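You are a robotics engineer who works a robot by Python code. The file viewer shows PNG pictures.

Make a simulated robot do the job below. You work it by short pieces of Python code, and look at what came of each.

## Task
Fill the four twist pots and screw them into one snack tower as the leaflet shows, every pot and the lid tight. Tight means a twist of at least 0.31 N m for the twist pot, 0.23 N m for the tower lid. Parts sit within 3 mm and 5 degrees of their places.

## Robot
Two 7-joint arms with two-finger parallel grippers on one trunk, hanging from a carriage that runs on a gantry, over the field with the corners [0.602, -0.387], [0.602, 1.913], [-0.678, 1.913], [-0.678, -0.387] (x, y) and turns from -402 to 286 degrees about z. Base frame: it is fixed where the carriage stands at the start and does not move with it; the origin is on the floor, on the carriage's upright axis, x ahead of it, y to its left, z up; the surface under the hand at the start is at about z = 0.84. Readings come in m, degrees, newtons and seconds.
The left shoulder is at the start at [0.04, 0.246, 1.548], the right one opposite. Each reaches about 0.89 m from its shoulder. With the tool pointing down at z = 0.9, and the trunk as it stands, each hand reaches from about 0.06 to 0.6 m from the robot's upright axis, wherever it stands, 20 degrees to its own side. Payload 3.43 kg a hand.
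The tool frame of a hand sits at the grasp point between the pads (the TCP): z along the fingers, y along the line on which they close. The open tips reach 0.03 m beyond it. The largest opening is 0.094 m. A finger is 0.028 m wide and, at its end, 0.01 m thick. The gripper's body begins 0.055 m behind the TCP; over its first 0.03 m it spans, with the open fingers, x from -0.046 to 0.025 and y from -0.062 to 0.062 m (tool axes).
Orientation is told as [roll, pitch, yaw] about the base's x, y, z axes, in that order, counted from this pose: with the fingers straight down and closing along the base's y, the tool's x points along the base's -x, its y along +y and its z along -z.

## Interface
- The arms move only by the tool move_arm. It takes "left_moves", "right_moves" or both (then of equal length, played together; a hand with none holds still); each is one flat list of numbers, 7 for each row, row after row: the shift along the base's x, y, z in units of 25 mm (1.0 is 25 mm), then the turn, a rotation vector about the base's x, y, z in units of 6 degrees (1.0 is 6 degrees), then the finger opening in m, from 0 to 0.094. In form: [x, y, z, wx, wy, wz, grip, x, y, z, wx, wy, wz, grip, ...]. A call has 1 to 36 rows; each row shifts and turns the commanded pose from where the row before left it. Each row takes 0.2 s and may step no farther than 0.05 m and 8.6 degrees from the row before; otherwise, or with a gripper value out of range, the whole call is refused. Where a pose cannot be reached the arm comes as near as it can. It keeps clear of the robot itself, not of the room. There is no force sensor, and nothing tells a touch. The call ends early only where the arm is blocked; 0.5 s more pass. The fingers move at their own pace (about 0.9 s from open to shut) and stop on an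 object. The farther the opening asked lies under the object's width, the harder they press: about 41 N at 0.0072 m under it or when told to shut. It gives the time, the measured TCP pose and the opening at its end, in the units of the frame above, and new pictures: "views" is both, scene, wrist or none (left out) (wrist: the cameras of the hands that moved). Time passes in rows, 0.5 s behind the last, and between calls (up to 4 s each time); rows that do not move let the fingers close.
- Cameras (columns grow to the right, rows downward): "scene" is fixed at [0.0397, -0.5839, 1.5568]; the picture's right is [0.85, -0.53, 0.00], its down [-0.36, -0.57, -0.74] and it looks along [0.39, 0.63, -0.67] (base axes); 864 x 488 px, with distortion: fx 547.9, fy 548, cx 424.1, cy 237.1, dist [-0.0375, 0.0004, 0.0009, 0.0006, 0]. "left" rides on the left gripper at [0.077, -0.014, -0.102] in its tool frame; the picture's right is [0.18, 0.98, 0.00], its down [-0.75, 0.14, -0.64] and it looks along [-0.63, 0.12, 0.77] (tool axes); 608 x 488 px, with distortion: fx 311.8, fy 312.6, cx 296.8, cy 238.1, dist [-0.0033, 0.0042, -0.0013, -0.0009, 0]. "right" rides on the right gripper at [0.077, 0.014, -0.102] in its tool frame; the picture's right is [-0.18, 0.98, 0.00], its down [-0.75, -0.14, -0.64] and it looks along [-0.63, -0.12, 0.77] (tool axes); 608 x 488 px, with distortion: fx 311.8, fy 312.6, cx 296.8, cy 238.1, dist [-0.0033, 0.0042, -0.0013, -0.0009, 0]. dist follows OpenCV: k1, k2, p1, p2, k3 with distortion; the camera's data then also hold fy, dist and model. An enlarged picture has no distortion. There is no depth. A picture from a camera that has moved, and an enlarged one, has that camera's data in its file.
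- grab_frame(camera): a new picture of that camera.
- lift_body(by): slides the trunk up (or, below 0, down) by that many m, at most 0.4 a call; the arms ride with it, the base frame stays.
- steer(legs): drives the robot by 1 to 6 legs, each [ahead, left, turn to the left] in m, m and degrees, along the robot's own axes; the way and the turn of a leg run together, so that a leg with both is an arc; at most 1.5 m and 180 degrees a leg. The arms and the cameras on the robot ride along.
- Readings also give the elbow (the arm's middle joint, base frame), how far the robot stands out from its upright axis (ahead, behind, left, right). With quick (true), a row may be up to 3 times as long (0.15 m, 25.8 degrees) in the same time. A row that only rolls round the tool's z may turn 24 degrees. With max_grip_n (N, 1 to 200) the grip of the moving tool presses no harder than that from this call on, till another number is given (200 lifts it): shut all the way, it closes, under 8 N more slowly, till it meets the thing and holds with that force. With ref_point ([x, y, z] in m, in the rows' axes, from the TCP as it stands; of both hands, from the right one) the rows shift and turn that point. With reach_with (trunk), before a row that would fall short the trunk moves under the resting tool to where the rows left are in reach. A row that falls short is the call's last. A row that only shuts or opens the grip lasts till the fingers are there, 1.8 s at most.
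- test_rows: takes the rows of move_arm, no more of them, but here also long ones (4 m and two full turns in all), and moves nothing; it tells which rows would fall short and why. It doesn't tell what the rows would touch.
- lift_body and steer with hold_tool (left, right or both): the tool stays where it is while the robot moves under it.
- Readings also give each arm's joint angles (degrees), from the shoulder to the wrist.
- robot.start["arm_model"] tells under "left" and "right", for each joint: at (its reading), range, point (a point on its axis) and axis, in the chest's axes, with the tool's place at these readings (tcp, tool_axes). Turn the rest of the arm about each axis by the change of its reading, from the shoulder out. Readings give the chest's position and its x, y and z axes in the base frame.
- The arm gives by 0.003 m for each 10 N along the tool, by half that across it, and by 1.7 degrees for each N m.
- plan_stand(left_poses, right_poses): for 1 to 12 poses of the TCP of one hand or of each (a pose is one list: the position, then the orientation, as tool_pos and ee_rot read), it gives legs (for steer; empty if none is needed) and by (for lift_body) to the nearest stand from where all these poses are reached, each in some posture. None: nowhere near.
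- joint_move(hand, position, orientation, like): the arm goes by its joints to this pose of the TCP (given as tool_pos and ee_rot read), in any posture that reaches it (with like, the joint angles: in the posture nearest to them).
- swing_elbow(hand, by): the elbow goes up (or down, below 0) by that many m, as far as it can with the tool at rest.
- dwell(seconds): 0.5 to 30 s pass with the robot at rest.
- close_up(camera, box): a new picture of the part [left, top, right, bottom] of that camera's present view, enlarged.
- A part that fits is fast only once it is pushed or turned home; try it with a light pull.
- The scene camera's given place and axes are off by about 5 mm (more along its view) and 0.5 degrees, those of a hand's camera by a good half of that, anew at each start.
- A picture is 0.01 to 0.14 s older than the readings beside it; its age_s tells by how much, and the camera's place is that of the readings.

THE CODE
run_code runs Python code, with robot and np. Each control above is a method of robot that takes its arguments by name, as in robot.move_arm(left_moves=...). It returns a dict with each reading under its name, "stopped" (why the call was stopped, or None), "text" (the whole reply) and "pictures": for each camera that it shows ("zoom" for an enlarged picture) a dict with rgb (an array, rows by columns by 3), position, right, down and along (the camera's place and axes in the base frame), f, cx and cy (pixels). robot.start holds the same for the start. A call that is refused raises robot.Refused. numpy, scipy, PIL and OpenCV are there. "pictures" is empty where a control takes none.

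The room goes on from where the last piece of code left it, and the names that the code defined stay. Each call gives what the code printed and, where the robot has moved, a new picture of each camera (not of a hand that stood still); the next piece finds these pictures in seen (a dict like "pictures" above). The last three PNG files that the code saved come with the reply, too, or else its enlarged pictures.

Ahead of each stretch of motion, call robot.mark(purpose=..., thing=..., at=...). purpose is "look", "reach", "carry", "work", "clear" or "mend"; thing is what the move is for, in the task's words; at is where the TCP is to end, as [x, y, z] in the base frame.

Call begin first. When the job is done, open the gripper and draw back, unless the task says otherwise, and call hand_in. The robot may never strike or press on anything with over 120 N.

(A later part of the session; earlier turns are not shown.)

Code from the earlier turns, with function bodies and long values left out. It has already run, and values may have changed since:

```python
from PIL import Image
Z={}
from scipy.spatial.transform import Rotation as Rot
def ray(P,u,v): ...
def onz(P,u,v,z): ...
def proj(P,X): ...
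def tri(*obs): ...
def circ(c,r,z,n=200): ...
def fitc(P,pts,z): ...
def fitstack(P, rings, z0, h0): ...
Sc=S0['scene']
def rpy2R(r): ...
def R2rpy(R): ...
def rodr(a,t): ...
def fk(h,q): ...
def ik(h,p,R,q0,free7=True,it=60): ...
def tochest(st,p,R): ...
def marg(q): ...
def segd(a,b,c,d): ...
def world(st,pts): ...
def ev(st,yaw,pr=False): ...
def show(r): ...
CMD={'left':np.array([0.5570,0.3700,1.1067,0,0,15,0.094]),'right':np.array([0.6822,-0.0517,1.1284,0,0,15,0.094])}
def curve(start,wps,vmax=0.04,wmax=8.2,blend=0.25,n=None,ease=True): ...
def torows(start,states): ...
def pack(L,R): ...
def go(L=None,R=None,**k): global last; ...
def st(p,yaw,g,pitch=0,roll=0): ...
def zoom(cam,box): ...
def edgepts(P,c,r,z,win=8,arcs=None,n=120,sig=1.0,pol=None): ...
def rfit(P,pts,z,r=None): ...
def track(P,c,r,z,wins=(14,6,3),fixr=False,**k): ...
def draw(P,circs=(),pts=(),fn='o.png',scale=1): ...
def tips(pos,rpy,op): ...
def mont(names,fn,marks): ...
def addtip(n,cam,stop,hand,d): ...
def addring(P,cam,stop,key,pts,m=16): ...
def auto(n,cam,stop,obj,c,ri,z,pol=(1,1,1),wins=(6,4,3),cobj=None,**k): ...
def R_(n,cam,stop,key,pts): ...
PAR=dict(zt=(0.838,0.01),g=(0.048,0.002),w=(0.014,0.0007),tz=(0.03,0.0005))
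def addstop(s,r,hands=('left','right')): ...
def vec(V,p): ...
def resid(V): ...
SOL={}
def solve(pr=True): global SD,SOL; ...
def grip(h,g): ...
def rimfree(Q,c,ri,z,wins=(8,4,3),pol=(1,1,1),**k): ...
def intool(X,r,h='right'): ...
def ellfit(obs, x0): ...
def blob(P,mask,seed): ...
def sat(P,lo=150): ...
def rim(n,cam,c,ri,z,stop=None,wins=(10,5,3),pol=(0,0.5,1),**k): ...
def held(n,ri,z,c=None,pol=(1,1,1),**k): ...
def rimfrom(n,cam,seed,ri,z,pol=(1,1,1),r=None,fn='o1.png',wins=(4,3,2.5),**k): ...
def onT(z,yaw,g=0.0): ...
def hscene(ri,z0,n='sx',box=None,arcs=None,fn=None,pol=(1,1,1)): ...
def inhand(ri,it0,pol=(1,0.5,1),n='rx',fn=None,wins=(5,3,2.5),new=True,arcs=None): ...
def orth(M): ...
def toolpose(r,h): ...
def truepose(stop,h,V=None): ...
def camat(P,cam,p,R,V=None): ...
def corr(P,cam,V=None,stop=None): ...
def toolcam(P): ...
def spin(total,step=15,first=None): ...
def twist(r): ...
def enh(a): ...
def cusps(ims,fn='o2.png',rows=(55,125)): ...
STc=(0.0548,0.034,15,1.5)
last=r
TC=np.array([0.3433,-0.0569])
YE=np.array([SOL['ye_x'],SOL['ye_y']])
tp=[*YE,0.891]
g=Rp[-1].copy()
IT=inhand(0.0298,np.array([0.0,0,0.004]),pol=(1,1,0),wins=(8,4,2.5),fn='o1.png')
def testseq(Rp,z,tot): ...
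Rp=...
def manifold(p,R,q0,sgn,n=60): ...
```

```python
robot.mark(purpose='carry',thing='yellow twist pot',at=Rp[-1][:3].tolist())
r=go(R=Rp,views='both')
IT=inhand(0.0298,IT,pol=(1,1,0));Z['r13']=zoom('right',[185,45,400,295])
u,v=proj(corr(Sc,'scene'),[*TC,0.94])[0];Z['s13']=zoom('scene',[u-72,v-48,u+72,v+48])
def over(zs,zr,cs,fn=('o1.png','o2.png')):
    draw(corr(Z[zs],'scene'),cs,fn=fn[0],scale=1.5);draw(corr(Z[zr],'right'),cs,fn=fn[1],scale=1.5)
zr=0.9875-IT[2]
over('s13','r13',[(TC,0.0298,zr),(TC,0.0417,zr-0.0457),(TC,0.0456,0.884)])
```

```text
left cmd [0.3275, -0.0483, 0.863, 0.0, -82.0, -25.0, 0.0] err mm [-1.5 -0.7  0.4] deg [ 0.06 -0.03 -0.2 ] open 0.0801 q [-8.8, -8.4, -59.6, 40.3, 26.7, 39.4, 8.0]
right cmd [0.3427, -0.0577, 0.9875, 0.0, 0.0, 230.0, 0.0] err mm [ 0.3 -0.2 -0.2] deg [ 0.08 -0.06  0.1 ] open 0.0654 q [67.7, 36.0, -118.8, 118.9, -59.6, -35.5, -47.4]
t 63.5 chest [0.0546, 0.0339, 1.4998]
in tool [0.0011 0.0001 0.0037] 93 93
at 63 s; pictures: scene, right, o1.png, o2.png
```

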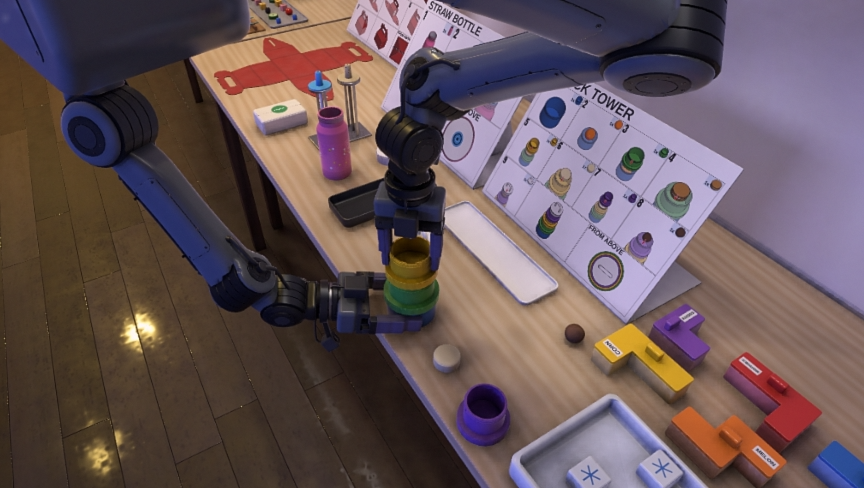

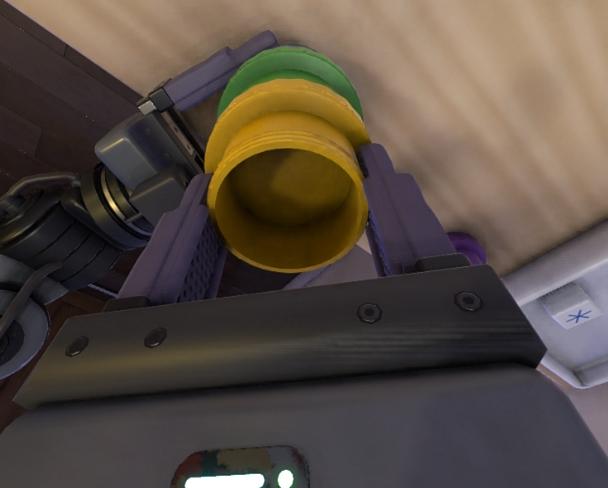

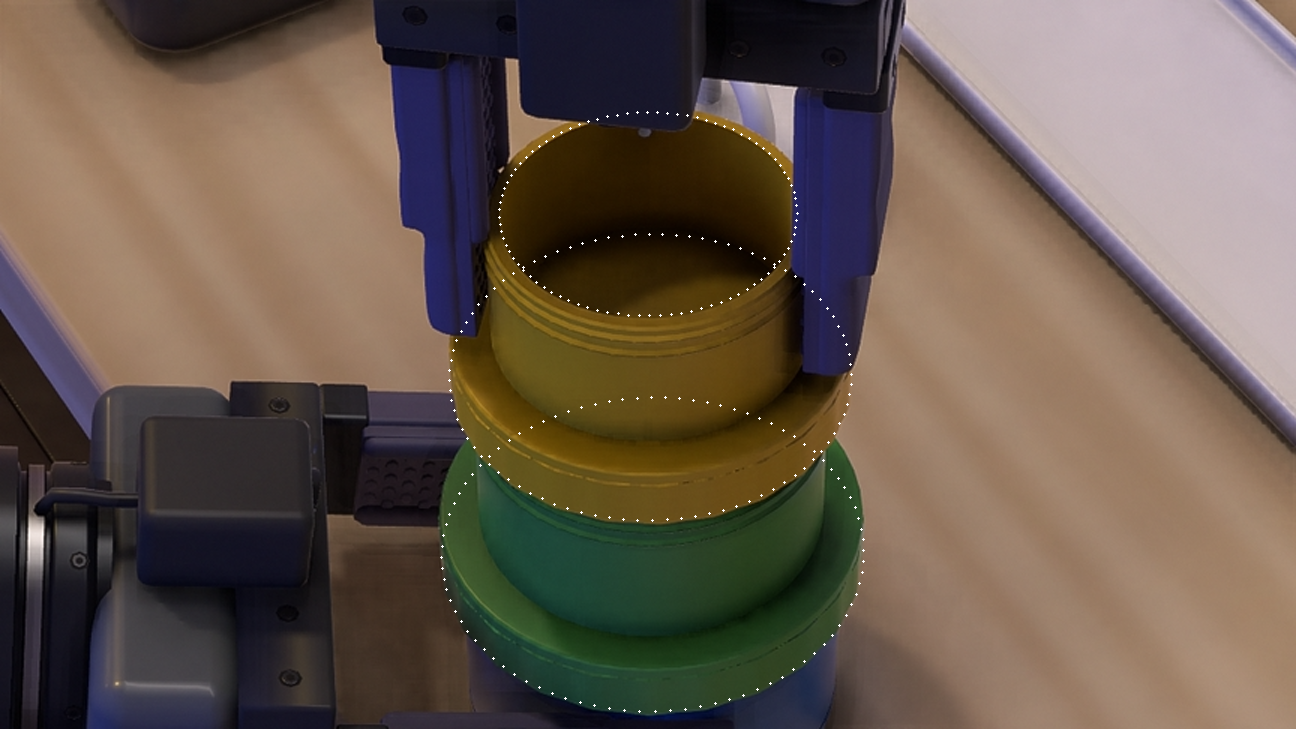

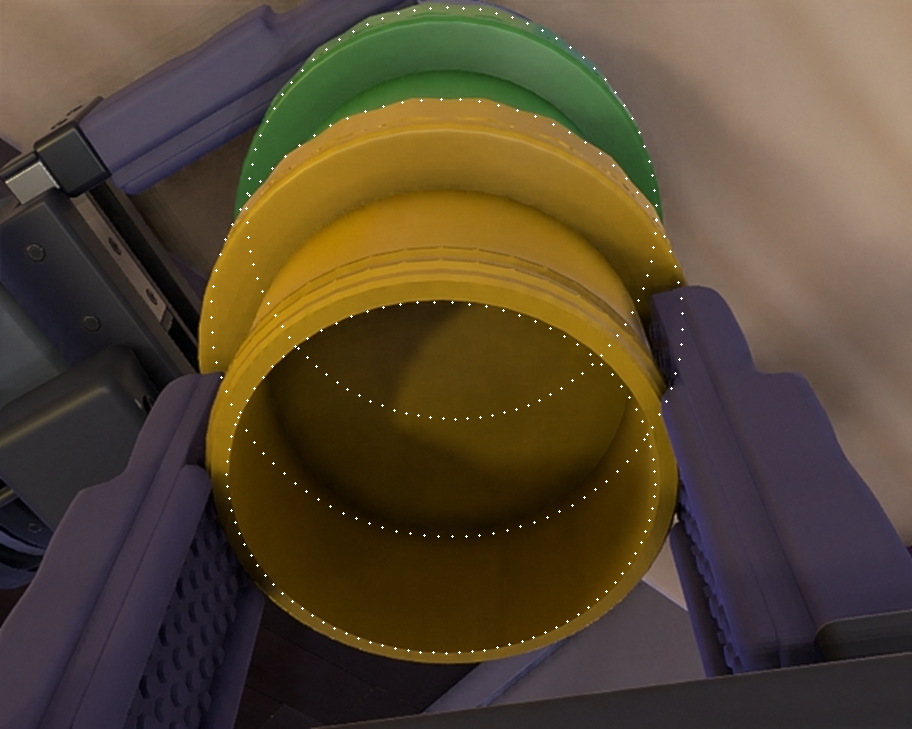

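```python
for yw in(350,355,360):
    Rp=spin(230-(yw-12),step=20)
    Rp+=curve(Rp[-1],[onT(0.984,yw-3),onT(0.9745,yw)],vmax=0.006)
    for tot in(355,365):print(yw,tot,len(Rp),testseq(Rp,0.9745,tot)[:150])
manifold([*TC,0.9745],rpy2R([0,0,230]),last['right_joint angles'],-1,24)
```

```text
350 355 10 every row is in reach
350 365 10 right hand would fall short: row 15 (row 15: joint 5, 7 at its end (1 is at the shoulder); short by 0.001 m and 7.0 degrees; another posture of the ar
355 355 10 every row is in reach
355 365 10 every row is in reach
360 355 10 every row is in reach
360 365 10 every row is in reach
[  66.   36. -119.  117.  -58.  -36.  -49.] [ 0.455 -0.295  1.369]
[  56.   39. -106.  116.  -65.  -39.  -54.] [ 0.427 -0.32   1.336]
[ 45.  41. -92. 115. -72. -44. -58.] [ 0.396 -0.336  1.305]
[ 34.  41. -78. 114. -79. -48. -61.] [ 0.363 -0.344  1.275]
[ 23.  39. -64. 113. -87. -53. -64.] [ 0.326 -0.344  1.246]
[ 14.  34. -51. 112. -95. -58. -67.] [ 0.287 -0.334  1.219]
at 63 s; pictures: scene
```

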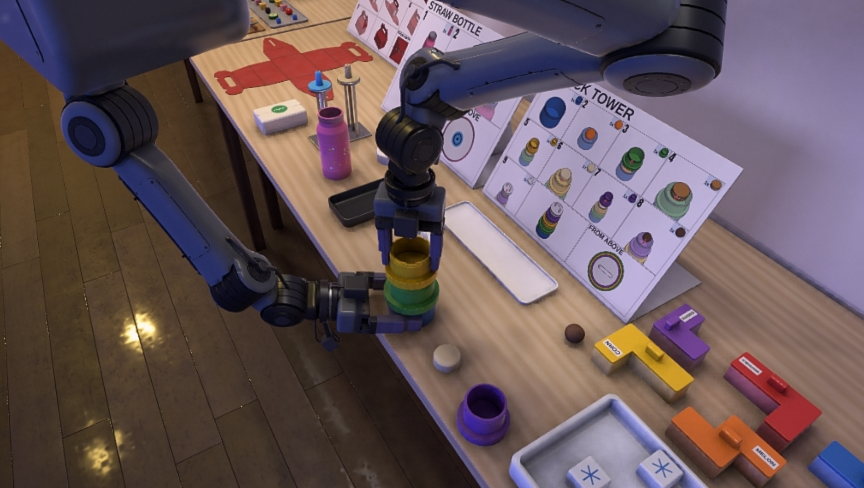

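```python
yw=358
Rp=spin(230-(yw-12),step=20);Rp+=curve(Rp[-1],[onT(0.985,yw-2),onT(0.9742,yw)],vmax=0.006)
robot.mark(purpose='carry',thing='yellow twist pot',at=Rp[-1][:3].tolist())
r=go(R=Rp,views='both');twist(r)
hscene(0.0298,0.973,arcs=[(100,235),(300,370)],fn='o1.png',pol=(1,1,0));inhand(0.0298,IT,pol=(1,1,0));HIST=[Z['rx']]
```

```text
left cmd [0.3275, -0.0483, 0.863, 0.0, -82.0, -25.0, 0.0] err mm [-1.2 -0.8  0.3] deg [-0.09  0.04 -0.09] open 0.0801 q [-8.9, -8.6, -58.8, 40.1, 25.9, 39.9, 7.4]
right cmd [0.3443, -0.0569, 0.9742, 0.0, 0.0, 358.0, 0.0] err mm [-0.7 -0.1  2.1] deg [ 0.1 -0.1 -0.1] open 0.0654 q [76.9, 28.4, -133.2, 117.5, -48.2, -31.5, -171.4]
t 65.7 chest [0.0547, 0.0342, 1.5007]
lag {'left': array([-0.09,  0.04, -0.09]), 'right': array([ 0.05, -0.17, -0.13])}
rim z by scene 0.9727 across 0.0006 44 45
in tool [0.0008 0.     0.0043] 103 103
at 66 s; pictures: scene, right, o1.png
```

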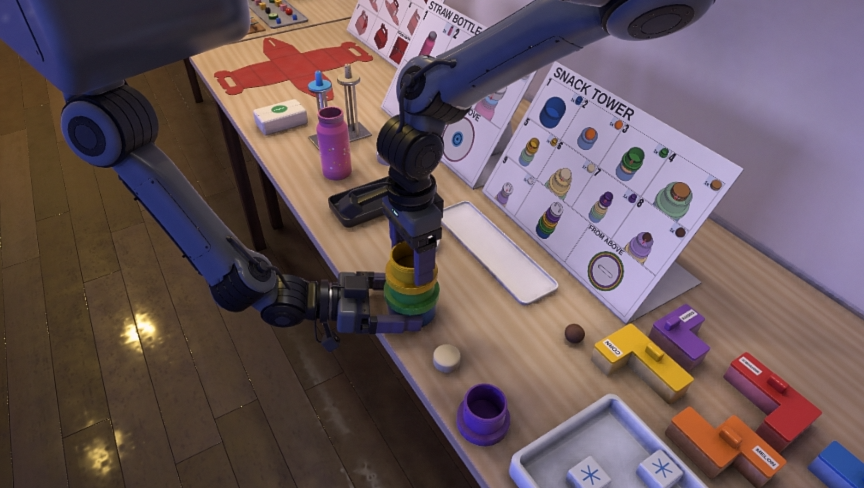

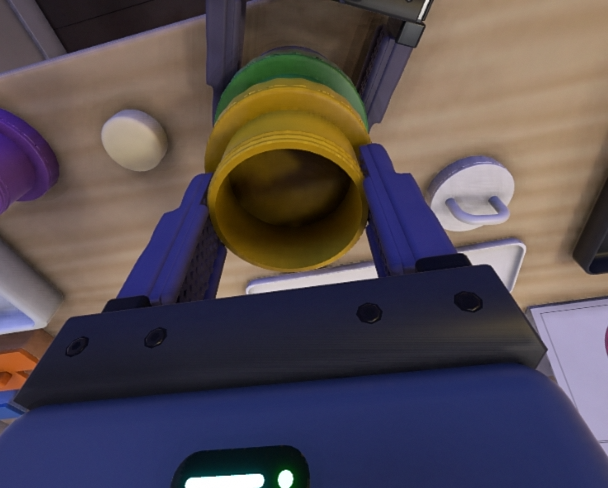

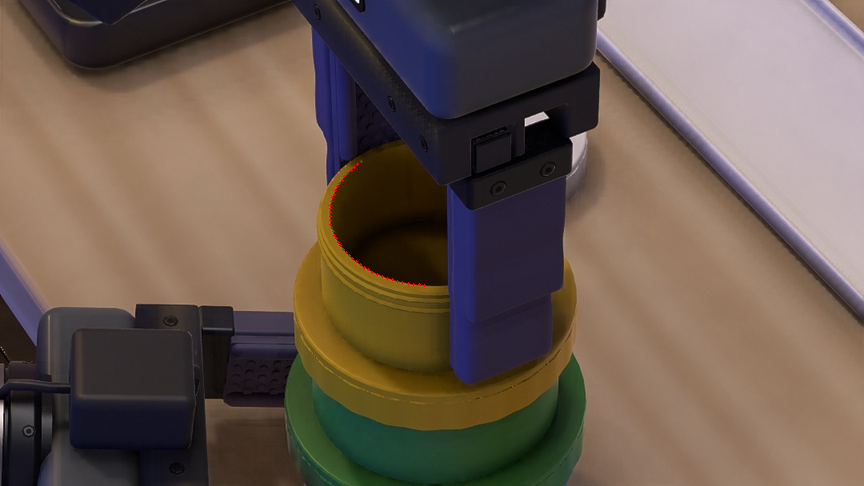

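```python
robot.mark(purpose='work',thing='yellow twist pot',at=[*TC,0.9728])
first=st((TC[0]+0.0002,TC[1],0.9728),351,0)
r=go(R=spin(340,step=16,first=first),views='both');twist(r)
hscene(0.0298,0.970,arcs=[(100,260),(320,370)],fn='o1.png',pol=(1,1,0));inhand(0.0298,IT,pol=(1,1,0));HIST.append(Z['rx']);cusps(HIST,rows=(80,150))
```

```text
left cmd [0.3275, -0.0483, 0.863, 0.0, -82.0, -25.0, 0.0] err mm [-0.  -1.   0.3] deg [ 0.05 -0.02 -0.6 ] open 0.0801 q [-8.7, -8.4, -59.1, 40.2, 25.7, 39.8, 7.3]
right cmd [0.3435, -0.0569, 0.9728, 0.0, 0.0, 18.0, 0.0] err mm [ 0.6 -0.6 -0.8] deg [0.1  0.03 0.1 ] open 0.0654 q [41.5, 41.5, -87.8, 114.2, -73.7, -44.6, 152.0]
t 70.5 chest [0.0547, 0.0343, 1.5007]
lag {'left': array([ 0.05, -0.02, -0.6 ]), 'right': array([0.13, 0.04, 0.1 ])}
rim z by scene 0.9683 across 0.0007 46 56
in tool [0.001  0.0001 0.0038] 93 94
at 71 s; pictures: scene, right, o1.png, o2.png
```

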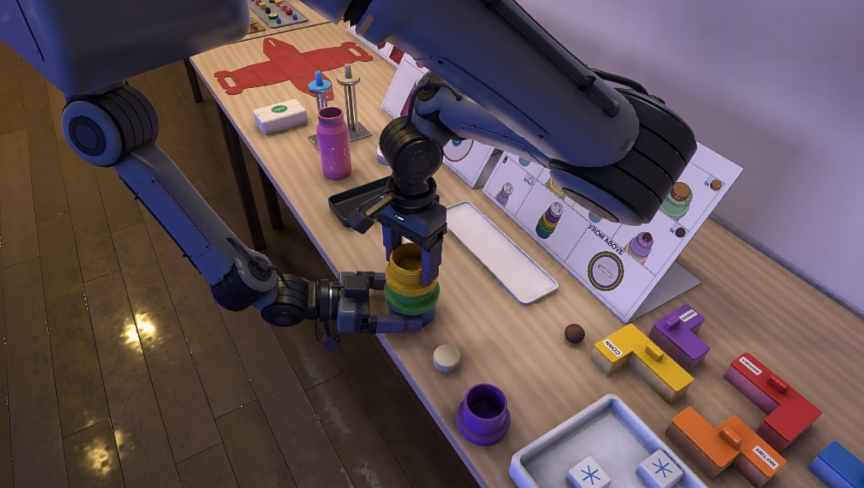

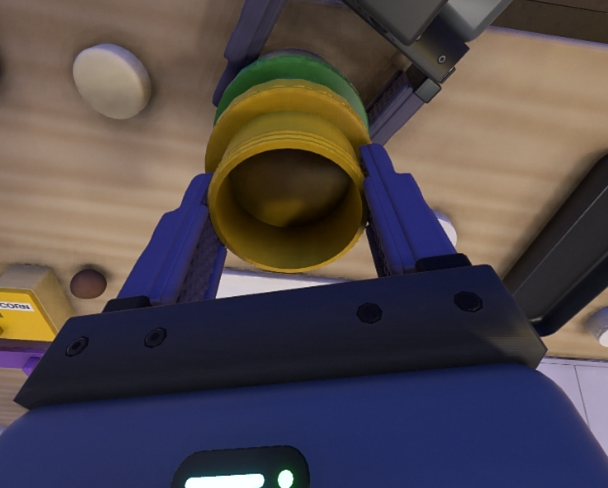

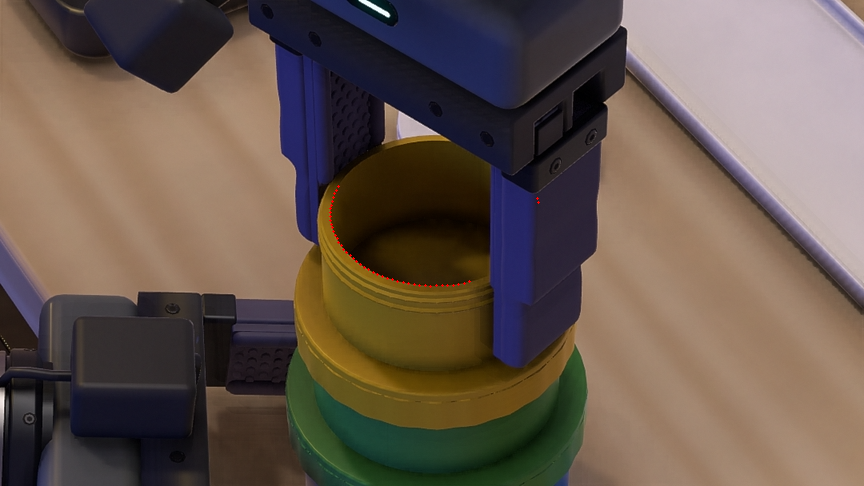

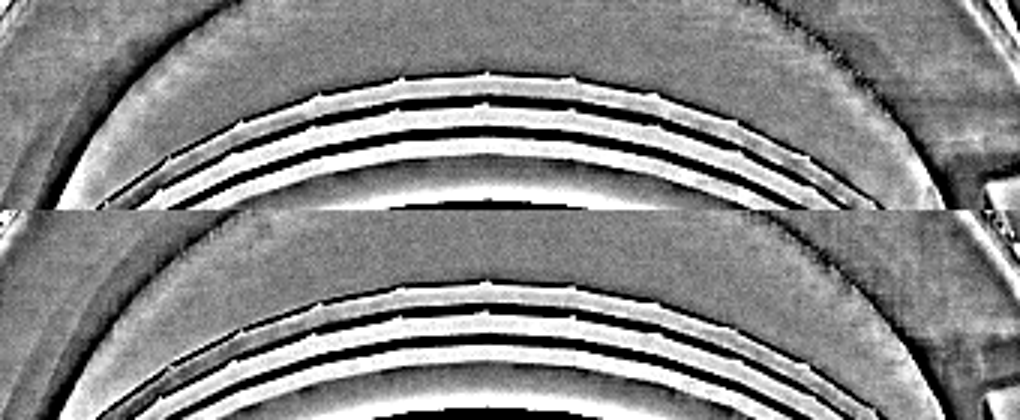

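```python
Rp=spin(22,step=6);t=robot.test_rows(**pack(None,Rp))['text'];print(t)
if 'every row' in t:
    r=go(R=Rp,views='both');twist(r)
    inhand(0.0298,IT,pol=(1,1,0));HIST.append(Z['rx']);cusps(HIST[-2:],rows=(80,150))
```

```text
every row is in reach
left cmd [0.3275, -0.0483, 0.863, 0.0, -82.0, -25.0, 0.0] err mm [-0.4 -0.8  0.3] deg [-0.16 -0.15 -0.99] open 0.0801 q [-8.5, -8.1, -59.4, 40.4, 25.4, 39.7, 7.5]
right cmd [0.3435, -0.0569, 0.9728, 0.0, 0.0, -4.0, 0.0] err mm [ 0.4 -0.5 -1. ] deg [0.01 0.2  0.8 ] open 0.0654 q [35.5, 41.1, -80.3, 113.6, -77.4, -47.0, 171.5]
t 71.8 chest [0.0546, 0.0343, 1.5012]
lag {'left': array([-0.16, -0.15, -0.99]), 'right': array([-0.01,  0.13,  0.74])}
in tool [0.001  0.0001 0.0039] 94 96
at 72 s; pictures: scene, right, o2.png
```

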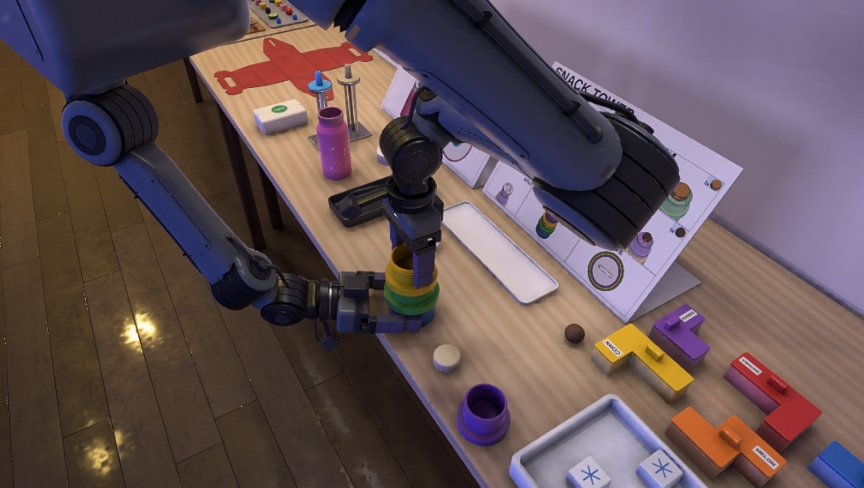

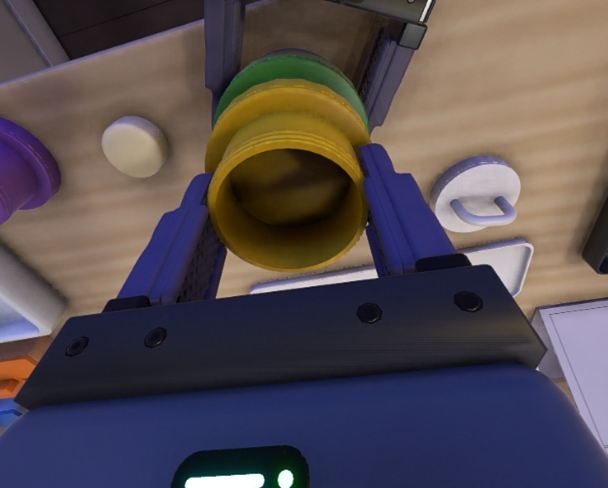

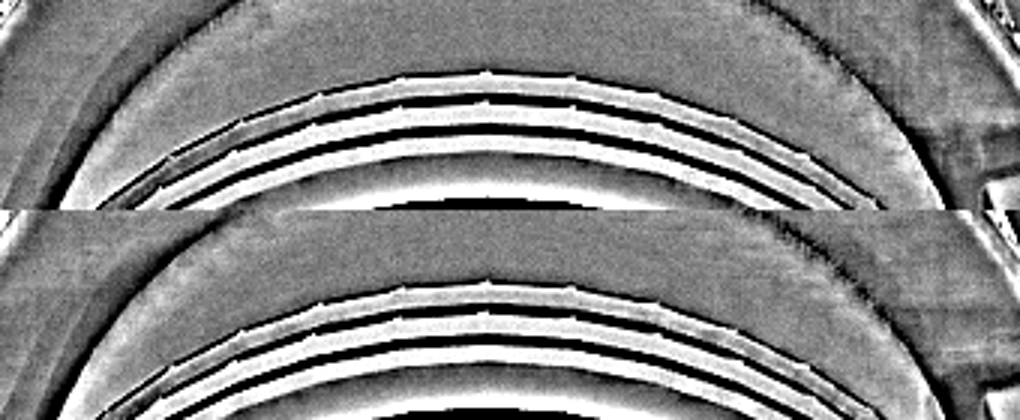

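```python
robot.mark(purpose='clear',thing='yellow twist pot',at=[*TC,1.02])
r=go(R=[grip('right',0.082)],views='none');twist(r)
CH=np.array([SOL['ch_x'],SOL['ch_y']]);tp=[*CH,0.882]
Rp=curve(CMD['right'],[st((*TC,0.98),8,0.082),st((*TC,1.025),30,0.08),st((*CH,1.02),68,0.06),st((*CH,0.95),84,0.056),st(tp,90,0.056)],vmax=0.032,blend=0.35)
g=Rp[-1].copy();g[6]=0;Rp.append(g);print(np.array(Rp)[:,[0,1,2,5,6]]);print(robot.test_rows(**pack(None,Rp))['text'])
Q=corr(Z['r5c'],'right',stop='5');print(fitc(Q,[(503,210),(497,275),(440,352),(350,408),(260,424),(185,405)],0.858),CH)
```

```text
left cmd [0.3275, -0.0483, 0.863, 0.0, -82.0, -25.0, 0.0] err mm [-0.8 -0.3  0.2] deg [ 0.06 -0.03 -0.1 ] open 0.0801 q [-8.9, -8.7, -58.9, 39.9, 26.0, 40.0, 7.3]
right cmd [0.3435, -0.0569, 0.9728, 0.0, 0.0, -4.0, 0.082] err mm [0.1 0.  0.9] deg [0.01 0.2  0.2 ] open 0.0825 q [35.6, 41.2, -80.2, 113.7, -77.6, -46.9, 172.1]
t 72.7 chest [0.0546, 0.0343, 1.5012]
lag {'left': array([ 0.06, -0.03, -0.1 ]), 'right': array([0.01, 0.2 , 0.2 ])}
[[ 0.3434 -0.0569  0.9756  0.6226  0.082 ]
 [ 0.3433 -0.0569  0.9825  8.3269  0.0819]
 [ 0.3433 -0.0569  0.9964 16.0313  0.0813]
 [ 0.3433 -0.0572  1.0119 23.7356  0.0805]
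 [ 0.3427 -0.0674  1.0206 31.4399  0.0784]
 [ 0.3416 -0.086   1.0233 39.1442  0.0751]
 [ 0.3402 -0.1093  1.0228 46.8486  0.0711]
 [ 0.3388 -0.1333  1.0218 54.5529  0.0671]
 [ 0.3375 -0.1557  1.0186 62.2572  0.0632]
 [ 0.3365 -0.1721  1.0073 69.9615  0.0598]
 [ 0.3364 -0.1751  0.9797 77.2084  0.0577]
 [ 0.3364 -0.1751  0.9496 83.2021  0.0563]
 [ 0.3364 -0.1751  0.9196 86.6839  0.056 ]
 [ 0.3364 -0.1751  0.8955 88.8062  0.056 ]
 [ 0.3364 -0.1751  0.882  90.      0.056 ]
 [ 0.3364 -0.1751  0.882  90.      0.    ]]
every row is in reach
(array([ 0.3367, -0.1751]), np.float64(0.020427448256146636), np.float64(0.00014611740689262145)) [ 0.3364 -0.1751]
at 73 s; pictures: scene, right
```

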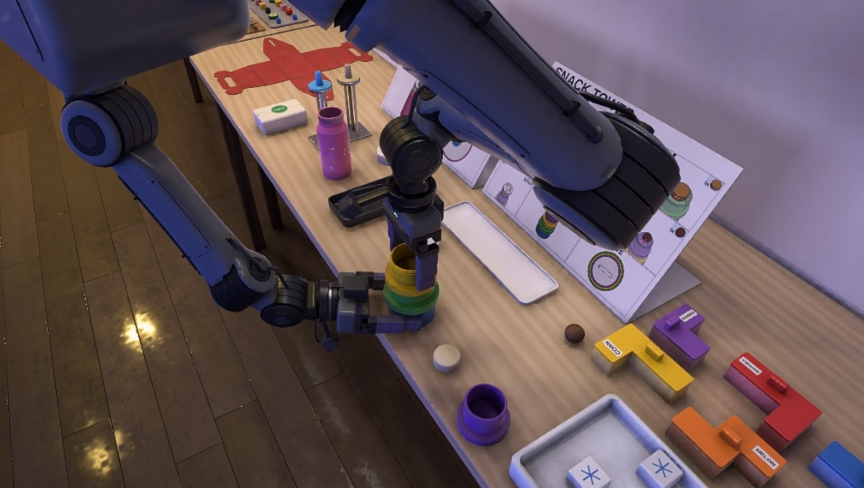

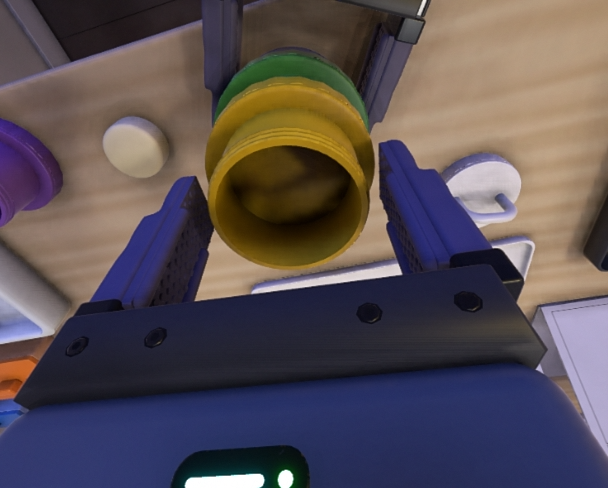

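```python
robot.mark(purpose='reach',thing='cream-coloured round snack',at=tp)
r=go(R=Rp,max_grip_n=9,views='both');Z['r14']=zoom('right',[215,110,365,260])
hscene(0.0298,0.969,arcs=[(0,360)],fn='o1.png',pol=(1,1,0))
```

```text
left cmd [0.3275, -0.0483, 0.863, 0.0, -82.0, -25.0, 0.0] err mm [-0.6 -0.4  0.2] deg [ 0.08 -0.04 -0.11] open 0.0801 q [-9.1, -7.9, -59.4, 41.6, 26.1, 38.9, 7.2]
right cmd [0.3364, -0.1751, 0.882, 0.0, 0.0, 90.0, 0.0] err mm [-0.7 -0.5  0.2] deg [-0.  -0.1 -0.2] open 0.0393 q [48.7, 53.6, -115.9, 106.6, -33.9, -37.4, 54.1]
t 78.1 chest [0.0545, 0.0343, 1.4988]
rim z by scene 0.9681 across 0.0002 90 92
at 78 s; pictures: scene, right, o1.png
```

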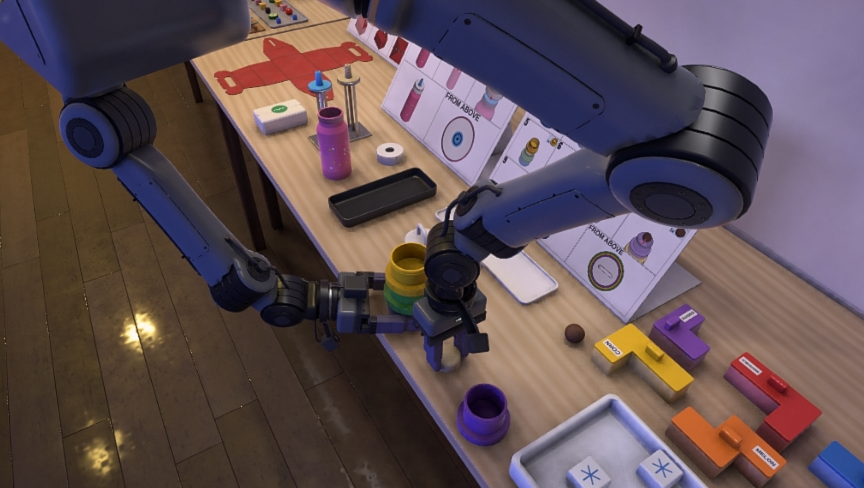

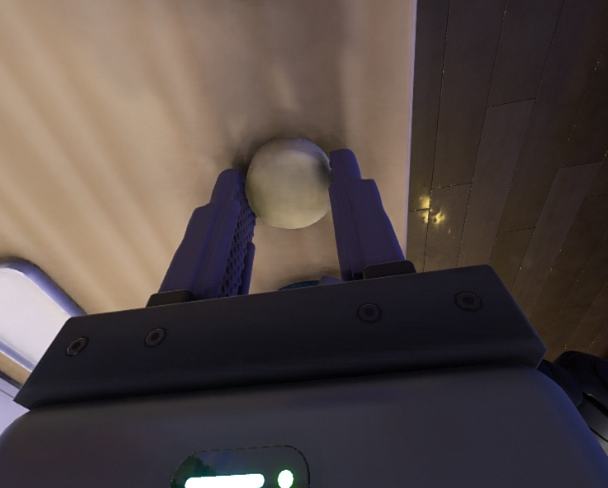

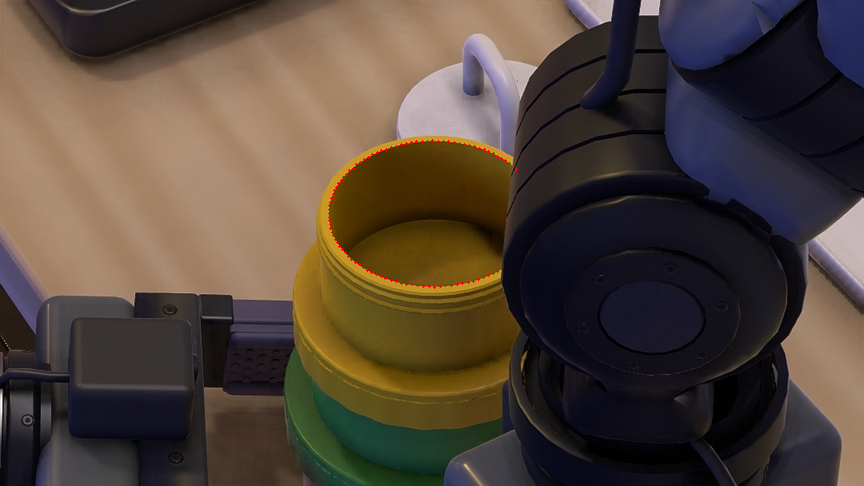

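```python
TC=np.array([0.3435,-0.057]);tp=[*TC,1.0005]
Rp=curve(CMD['right'],[st((*CH,0.95),100,0),st((*CH,1.035),122,0),st((*TC,1.04),162,0),st(tp,172,0)],vmax=0.034,blend=0.35)
print(np.array(Rp)[:,[0,1,2,5]]);t=robot.test_rows(**pack(None,Rp))['text'];print(t)
if 'every row' in t:
    robot.mark(purpose='carry',thing='cream-coloured round snack',at=tp)
    r=go(R=Rp,views='both');Z['r15']=zoom('right',[195,70,395,260])
```

```text
[[  0.3364  -0.1751   0.9022  92.9664]
 [  0.3364  -0.1751   0.9358  98.0426]
 [  0.3364  -0.1751   0.9694 105.1069]
 [  0.3364  -0.1751   1.0011 113.2152]
 [  0.3367  -0.1687   1.0242 121.3234]
 [  0.3378  -0.1517   1.0341 129.4317]
 [  0.3391  -0.1292   1.0369 137.5399]
 [  0.3406  -0.1053   1.038  145.6482]
 [  0.342   -0.0813   1.039  153.7564]
 [  0.3433  -0.0608   1.0353 161.8647]
 [  0.3435  -0.057    1.0149 168.3513]
 [  0.3435  -0.057    1.0005 172.    ]]
every row is in reach
left cmd [0.3275, -0.0483, 0.863, 0.0, -82.0, -25.0, 0.0] err mm [-0.6 -0.4  0.2] deg [ 0.08 -0.04 -0.11] open 0.0801 q [-8.9, -8.5, -59.0, 40.2, 26.0, 39.8, 7.3]
right cmd [0.3435, -0.057, 1.0005, 0.0, 0.0, 172.0, 0.0] err mm [0.2 0.8 0. ] deg [-0.11 -0.09  0.2 ] open 0.0393 q [67.5, 36.8, -116.1, 120.4, -63.2, -35.2, 12.3]
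t 80.9 chest [0.0552, 0.0338, 1.5014]
at 81 s; pictures: scene, right, 175_zoom.png
```

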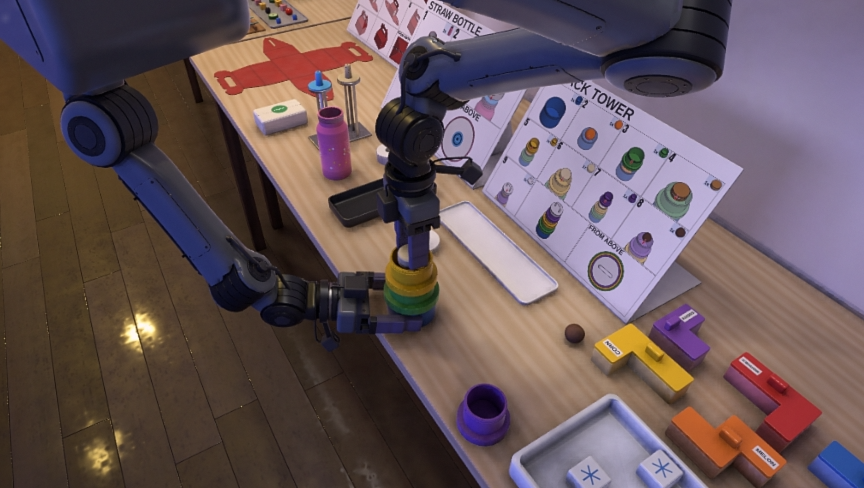

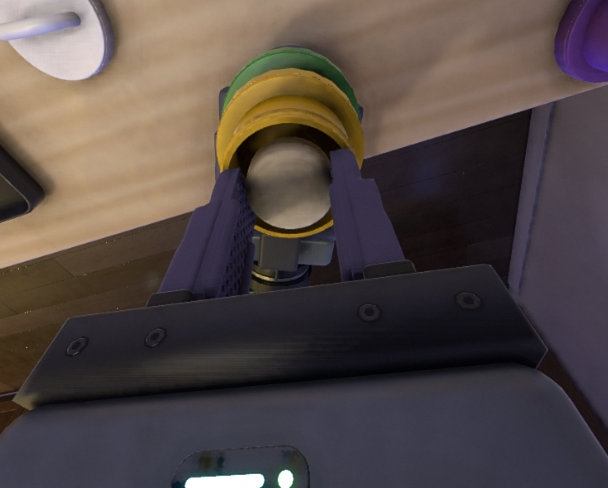

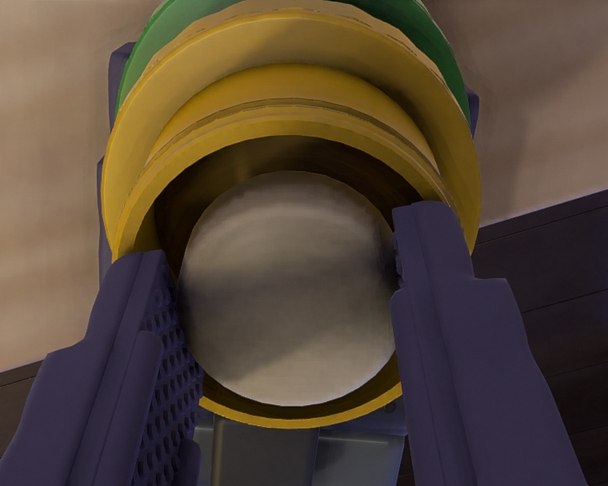

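```python
robot.mark(purpose='clear',thing='cream-coloured round snack',at=tp)
r=go(R=[grip('right',0.047)],views='both');Z['r16']=zoom('right',[195,70,395,260]);addstop('16',r,('right',))
c,r_,pts=rim('r16','right',TC,0.0298,0.9687,wins=(8,4,3),pol=(1,1,0),arcs=[(-75,55),(135,205)]);draw(Z['r16'],[],pts,'o1.png')
PAR['T3_x']=(TC[0],0.01);PAR['T3_y']=(TC[1],0.01);PAR['T3_z']=(0.082,0.01);addring(Z['r16'],'right','16',('T3','ye_ri','ye_h'),pts)
c,r_,pts=rim('sx','scene',TC,0.0298,0.9687,wins=(6,4,3),pol=(1,1,0),arcs=[(40,300)]);addring(Z['sx'],'scene','16',('T3','ye_ri','ye_h'),pts)
solve(False);print({k:round(float(SOL[k]),4) for k in['T3_x','T3_y','T3_z','zt','pu_x','pu_y','ye_h','pu_h']})
PU=np.array([SOL['pu_x'],SOL['pu_y']]);tp=[*PU,0.896]
Rp=curve(CMD['right'],[st((TC[0],TC[1]-0.002,1.025),182,0.055),st((0.333,-0.19,1.015),230,0.07),st((*PU,0.97),265,0.078),st(tp,280,0.078)],vmax=0.032,blend=0.35)
g=Rp[-1].copy();g[6]=0;Rp.append(g);print(np.array(Rp)[:,[0,1,2,5,6]]);print(robot.test_rows(**pack(None,Rp))['text'])
Qs=corr(Sc,'scene');print('lunch box edge',onz(Qs,513,455,0.875),onz(Qs,606,397,0.875))
```

```text
left cmd [0.3275, -0.0483, 0.863, 0.0, -82.0, -25.0, 0.0] err mm [-0.6 -0.4  0.2] deg [ 0.06 -0.03 -0.1 ] open 0.0801 q [-8.9, -8.5, -59.0, 40.2, 26.0, 39.8, 7.3]
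right cmd [0.3435, -0.057, 1.0005, 0.0, 0.0, 172.0, 0.047] err mm [0.  0.9 0. ] deg [-0.11 -0.09  0.2 ] open 0.0475 q [67.5, 36.8, -116.2, 120.5, -63.2, -35.2, 12.2]
t 81.6 chest [0.0552, 0.0338, 1.5014]
r16 [ 0.3442 -0.0564] 0.02974 65 65
sx [ 0.3433 -0.0576] 0.0299 79 79
cost 80.88038380256536 535
{'T3_x': 0.3437, 'T3_y': -0.0569, 'T3_z': 0.0811, 'zt': 0.8413, 'pu_x': 0.3254, 'pu_y': -0.2858, 'ye_h': 0.0456, 'pu_h': 0.0507}
[[  0.3435  -0.058    1.0123 176.7993   0.0508]
 [  0.3428  -0.0676   1.0234 184.7982   0.0557]
 [  0.3411  -0.0885   1.0228 192.7971   0.0584]
 [  0.3394  -0.1103   1.0211 200.796    0.0609]
 [  0.3376  -0.1321   1.0194 208.7949   0.0634]
 [  0.3359  -0.154    1.0176 216.7937   0.0659]
 [  0.3341  -0.1758   1.0143 224.7926   0.0682]
 [  0.3324  -0.1977   1.009  232.7915   0.0705]
 [  0.3306  -0.2195   1.001  240.7904   0.0725]
 [  0.3289  -0.2414   0.9908 248.7893   0.0743]
 [  0.3272  -0.2629   0.98   256.7881   0.0761]
 [  0.3258  -0.2801   0.9635 264.787    0.0775]
 [  0.3254  -0.2858   0.935  272.0908   0.078 ]
 [  0.3254  -0.2858   0.91   277.1527   0.078 ]
 [  0.3254  -0.2858   0.896  280.       0.078 ]
 [  0.3254  -0.2858   0.896  280.       0.    ]]
every row is in reach
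lunch box edge [ 0.3164 -0.3599  0.875 ] [ 0.4815 -0.3613  0.875 ]
at 82 s; pictures: scene, right, o1.png
```

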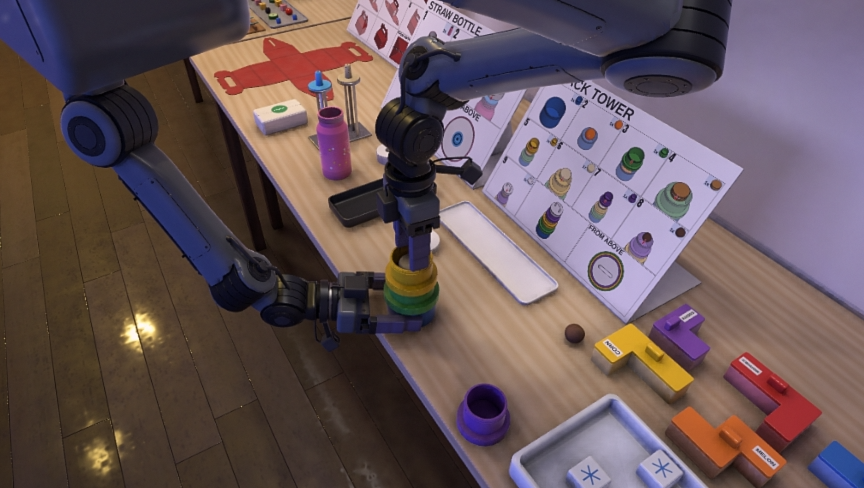

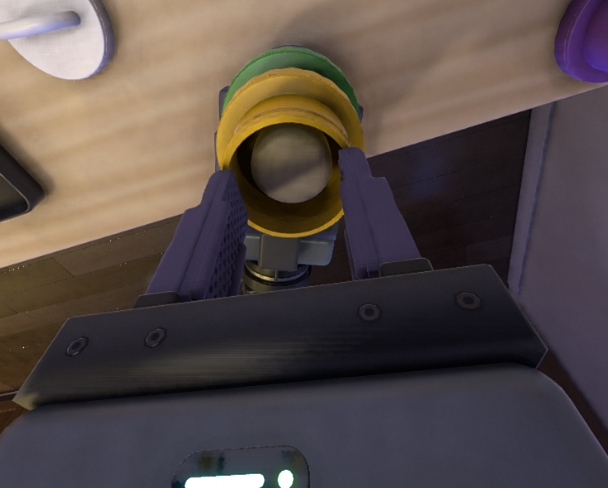

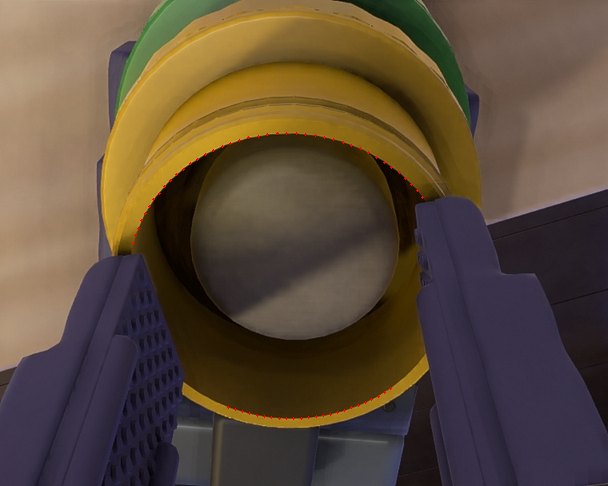

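```python
robot.mark(purpose='reach',thing='purple twist pot',at=tp)
Z['s17']=zoom('scene',[340,245,484,335])
r=go(R=Rp,max_grip_n=24,views='both')
IT=inhand(0.0259,np.array([0.0,0,0.004]),pol=(1,1,1),wins=(8,4,2.5),fn='o1.png');HIST=[Z['rx']]
a=Z['s8']['rgb'][220:460,250:620];b=Z['s17']['rgb'][220:460,250:620]
Image.fromarray(np.hstack([enh(a),enh(b)])).resize((1480,480),Image.BICUBIC).save('o2.png')
```

```text
left cmd [0.3275, -0.0483, 0.863, 0.0, -82.0, -25.0, 0.0] err mm [-0.6 -0.4  0.2] deg [ 0.08 -0.04 -0.11] open 0.0801 q [-8.9, -8.5, -59.0, 40.3, 26.0, 39.7, 7.3]
right cmd [0.3254, -0.2858, 0.896, 0.0, 0.0, 280.0, 0.0] err mm [ 0.  -1.1  0.2] deg [0.08 0.12 0.  ] open 0.0567 q [51.0, 69.4, -123.8, 108.5, -21.6, -30.0, -151.9]
t 86.3 chest [0.0552, 0.0338, 1.5013]
in tool [0.0006 0.0001 0.0034] 95 95
at 86 s; pictures: scene, right, o1.png, o2.png
```

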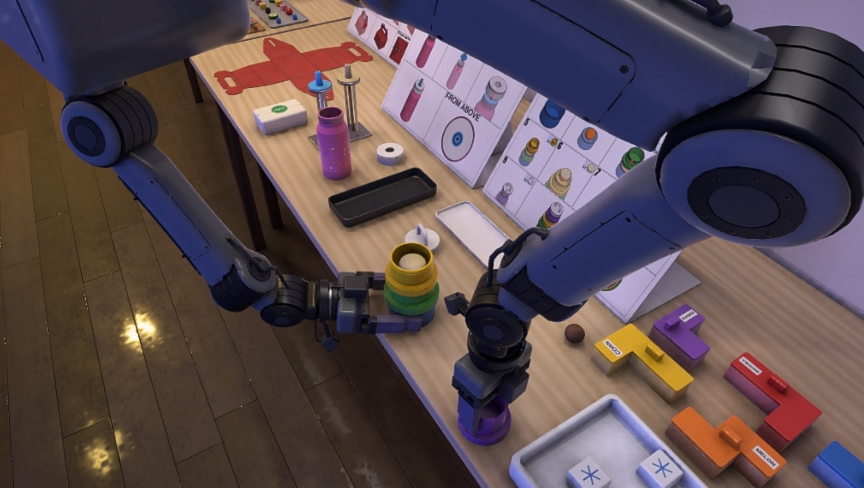

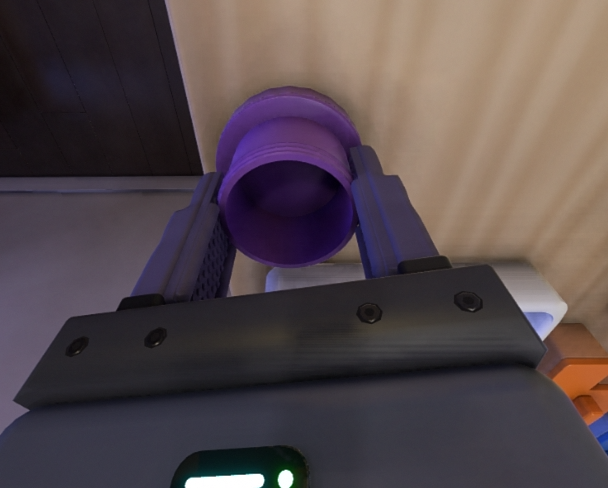

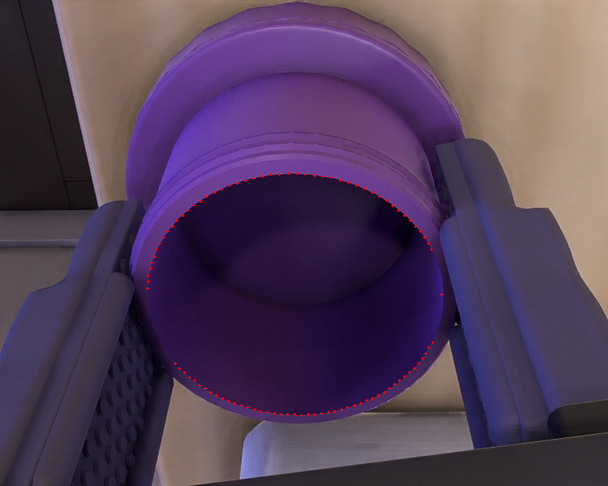

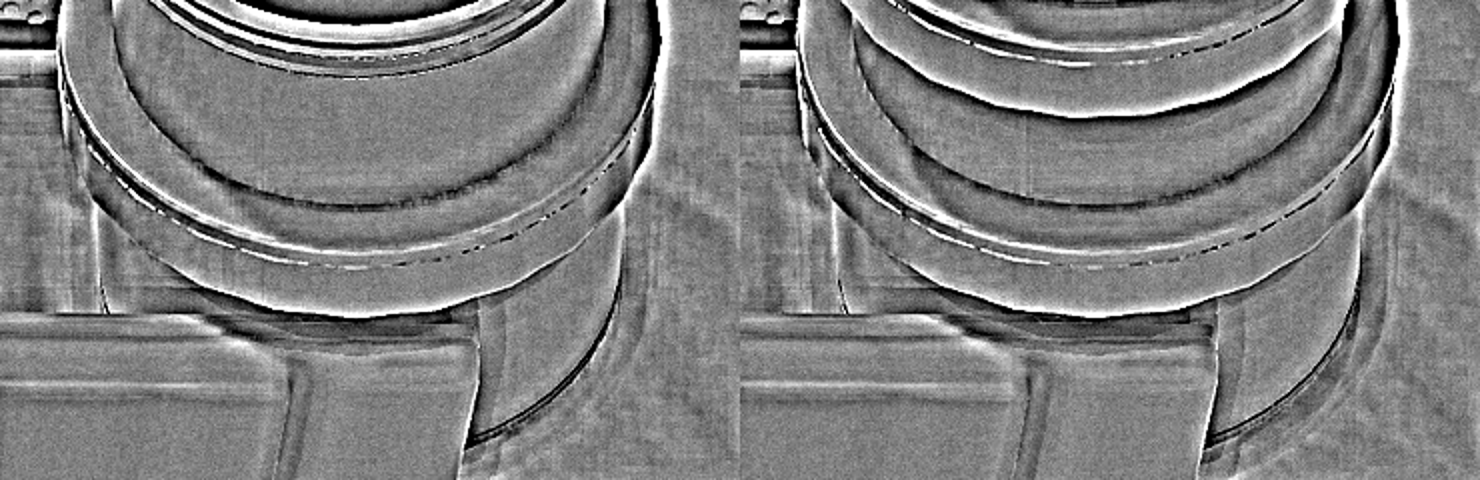

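```python
OFF=np.array([0.0005,0,0]);TC=np.array([0.3436,-0.057])
for yw in(358,363):
    Rp=curve(CMD['right'],[st((PU[0],PU[1]+0.005,0.99),296,0),st((0.336,-0.15,1.056),332,0),onT(1.052,yw-6),onT(1.027,yw)],vmax=0.034,blend=0.4)
    for tot in(355,360,365):print(yw,tot,len(Rp),testseq(Rp,1.012,tot)[:150])
print(np.array(Rp)[:,[0,1,2,5]])
```

```text
358 355 12 every row is in reach
358 360 12 right hand would fall short: row 17 (row 17: joint 5, 7 at its end (1 is at the shoulder); short by 0.002 m and 8.0 degrees; another posture of the ar
358 365 12 right hand would fall short: row 17 (row 17: joint 5, 7 at its end (1 is at the shoulder); short by 0.001 m and 13.0 degrees; another posture of the a
363 355 12 every row is in reach
363 360 12 right hand would fall short: row 17 (row 17: joint 5, 7 at its end (1 is at the shoulder); short by 0.002 m and 3.0 degrees; another posture of the ar
363 365 12 right hand would fall short: row 17 (row 17: joint 5, 7 at its end (1 is at the shoulder); short by 0.002 m and 8.0 degrees; another posture of the ar
[[  0.3254  -0.2847   0.9161 283.4269]
 [  0.3254  -0.2829   0.9497 289.1384]
 [  0.3261  -0.2727   0.9812 296.1589]
 [  0.3279  -0.2496   1.0037 304.263 ]
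 [  0.3302  -0.2213   1.02   312.3671]
 [  0.3326  -0.1919   1.0346 320.4712]
 [  0.335   -0.1623   1.0464 328.5753]
 [  0.3375  -0.1325   1.0534 336.6794]
 [  0.3401  -0.1025   1.054  344.7834]
 [  0.3428  -0.0724   1.0526 352.8875]
 [  0.3441  -0.057    1.0421 359.3708]
 [  0.3441  -0.057    1.027  363.    ]]
at 86 s; pictures: scene
```

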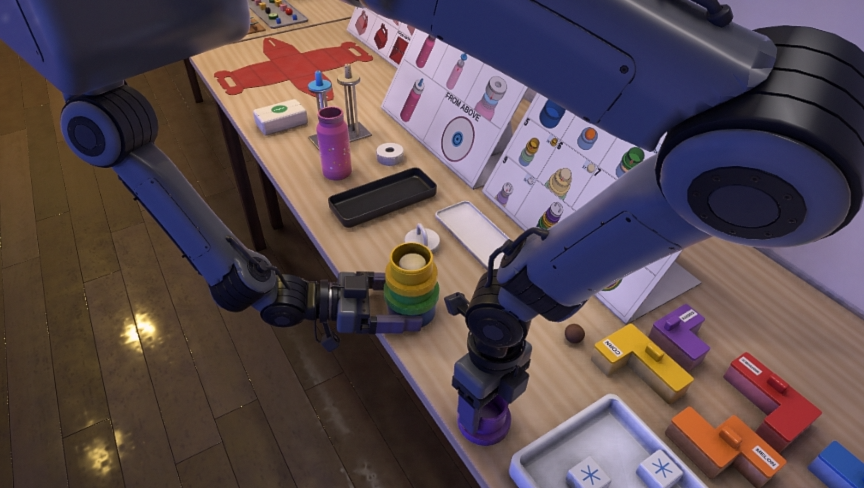

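```python
yw=362
Rp=curve(CMD['right'],[st((PU[0],PU[1]+0.005,0.99),296,0),st((0.336,-0.15,1.056),332,0),onT(1.052,yw-6),onT(1.027,yw)],vmax=0.034,blend=0.4)
robot.mark(purpose='carry',thing='purple twist pot',at=Rp[-1][:3].tolist())
r=go(R=Rp,views='both')
IT=inhand(0.0259,IT,pol=(1,1,1));Z['r18']=zoom('right',[185,35,400,285])
u,v=proj(corr(Sc,'scene'),[*TC,0.98])[0];Z['s18']=zoom('scene',[u-72,v-48,u+72,v+48])
zr=1.027-IT[2]
over('s18','r18',[(TC,0.0259,zr),(TC,0.0378,zr-0.0507),(TC,0.0417,0.9224)])
```

```text
left cmd [0.3275, -0.0483, 0.863, 0.0, -82.0, -25.0, 0.0] err mm [-0.6 -0.5  0.2] deg [ 0.08 -0.04 -0.11] open 0.0801 q [-8.9, -8.1, -59.8, 41.1, 26.8, 39.0, 7.9]
right cmd [0.3441, -0.057, 1.027, 0.0, 0.0, 362.0, 0.0] err mm [ 1.2 -0.8 -0.4] deg [-0.01  0.3  -0.3 ] open 0.0564 q [74.1, 36.3, -119.2, 125.1, -63.9, -31.9, -172.2]
t 90.1 chest [0.0544, 0.0339, 1.4986]
in tool [0.0006 0.0001 0.0034] 89 89
at 90 s; pictures: scene, right, o1.png, o2.png
```

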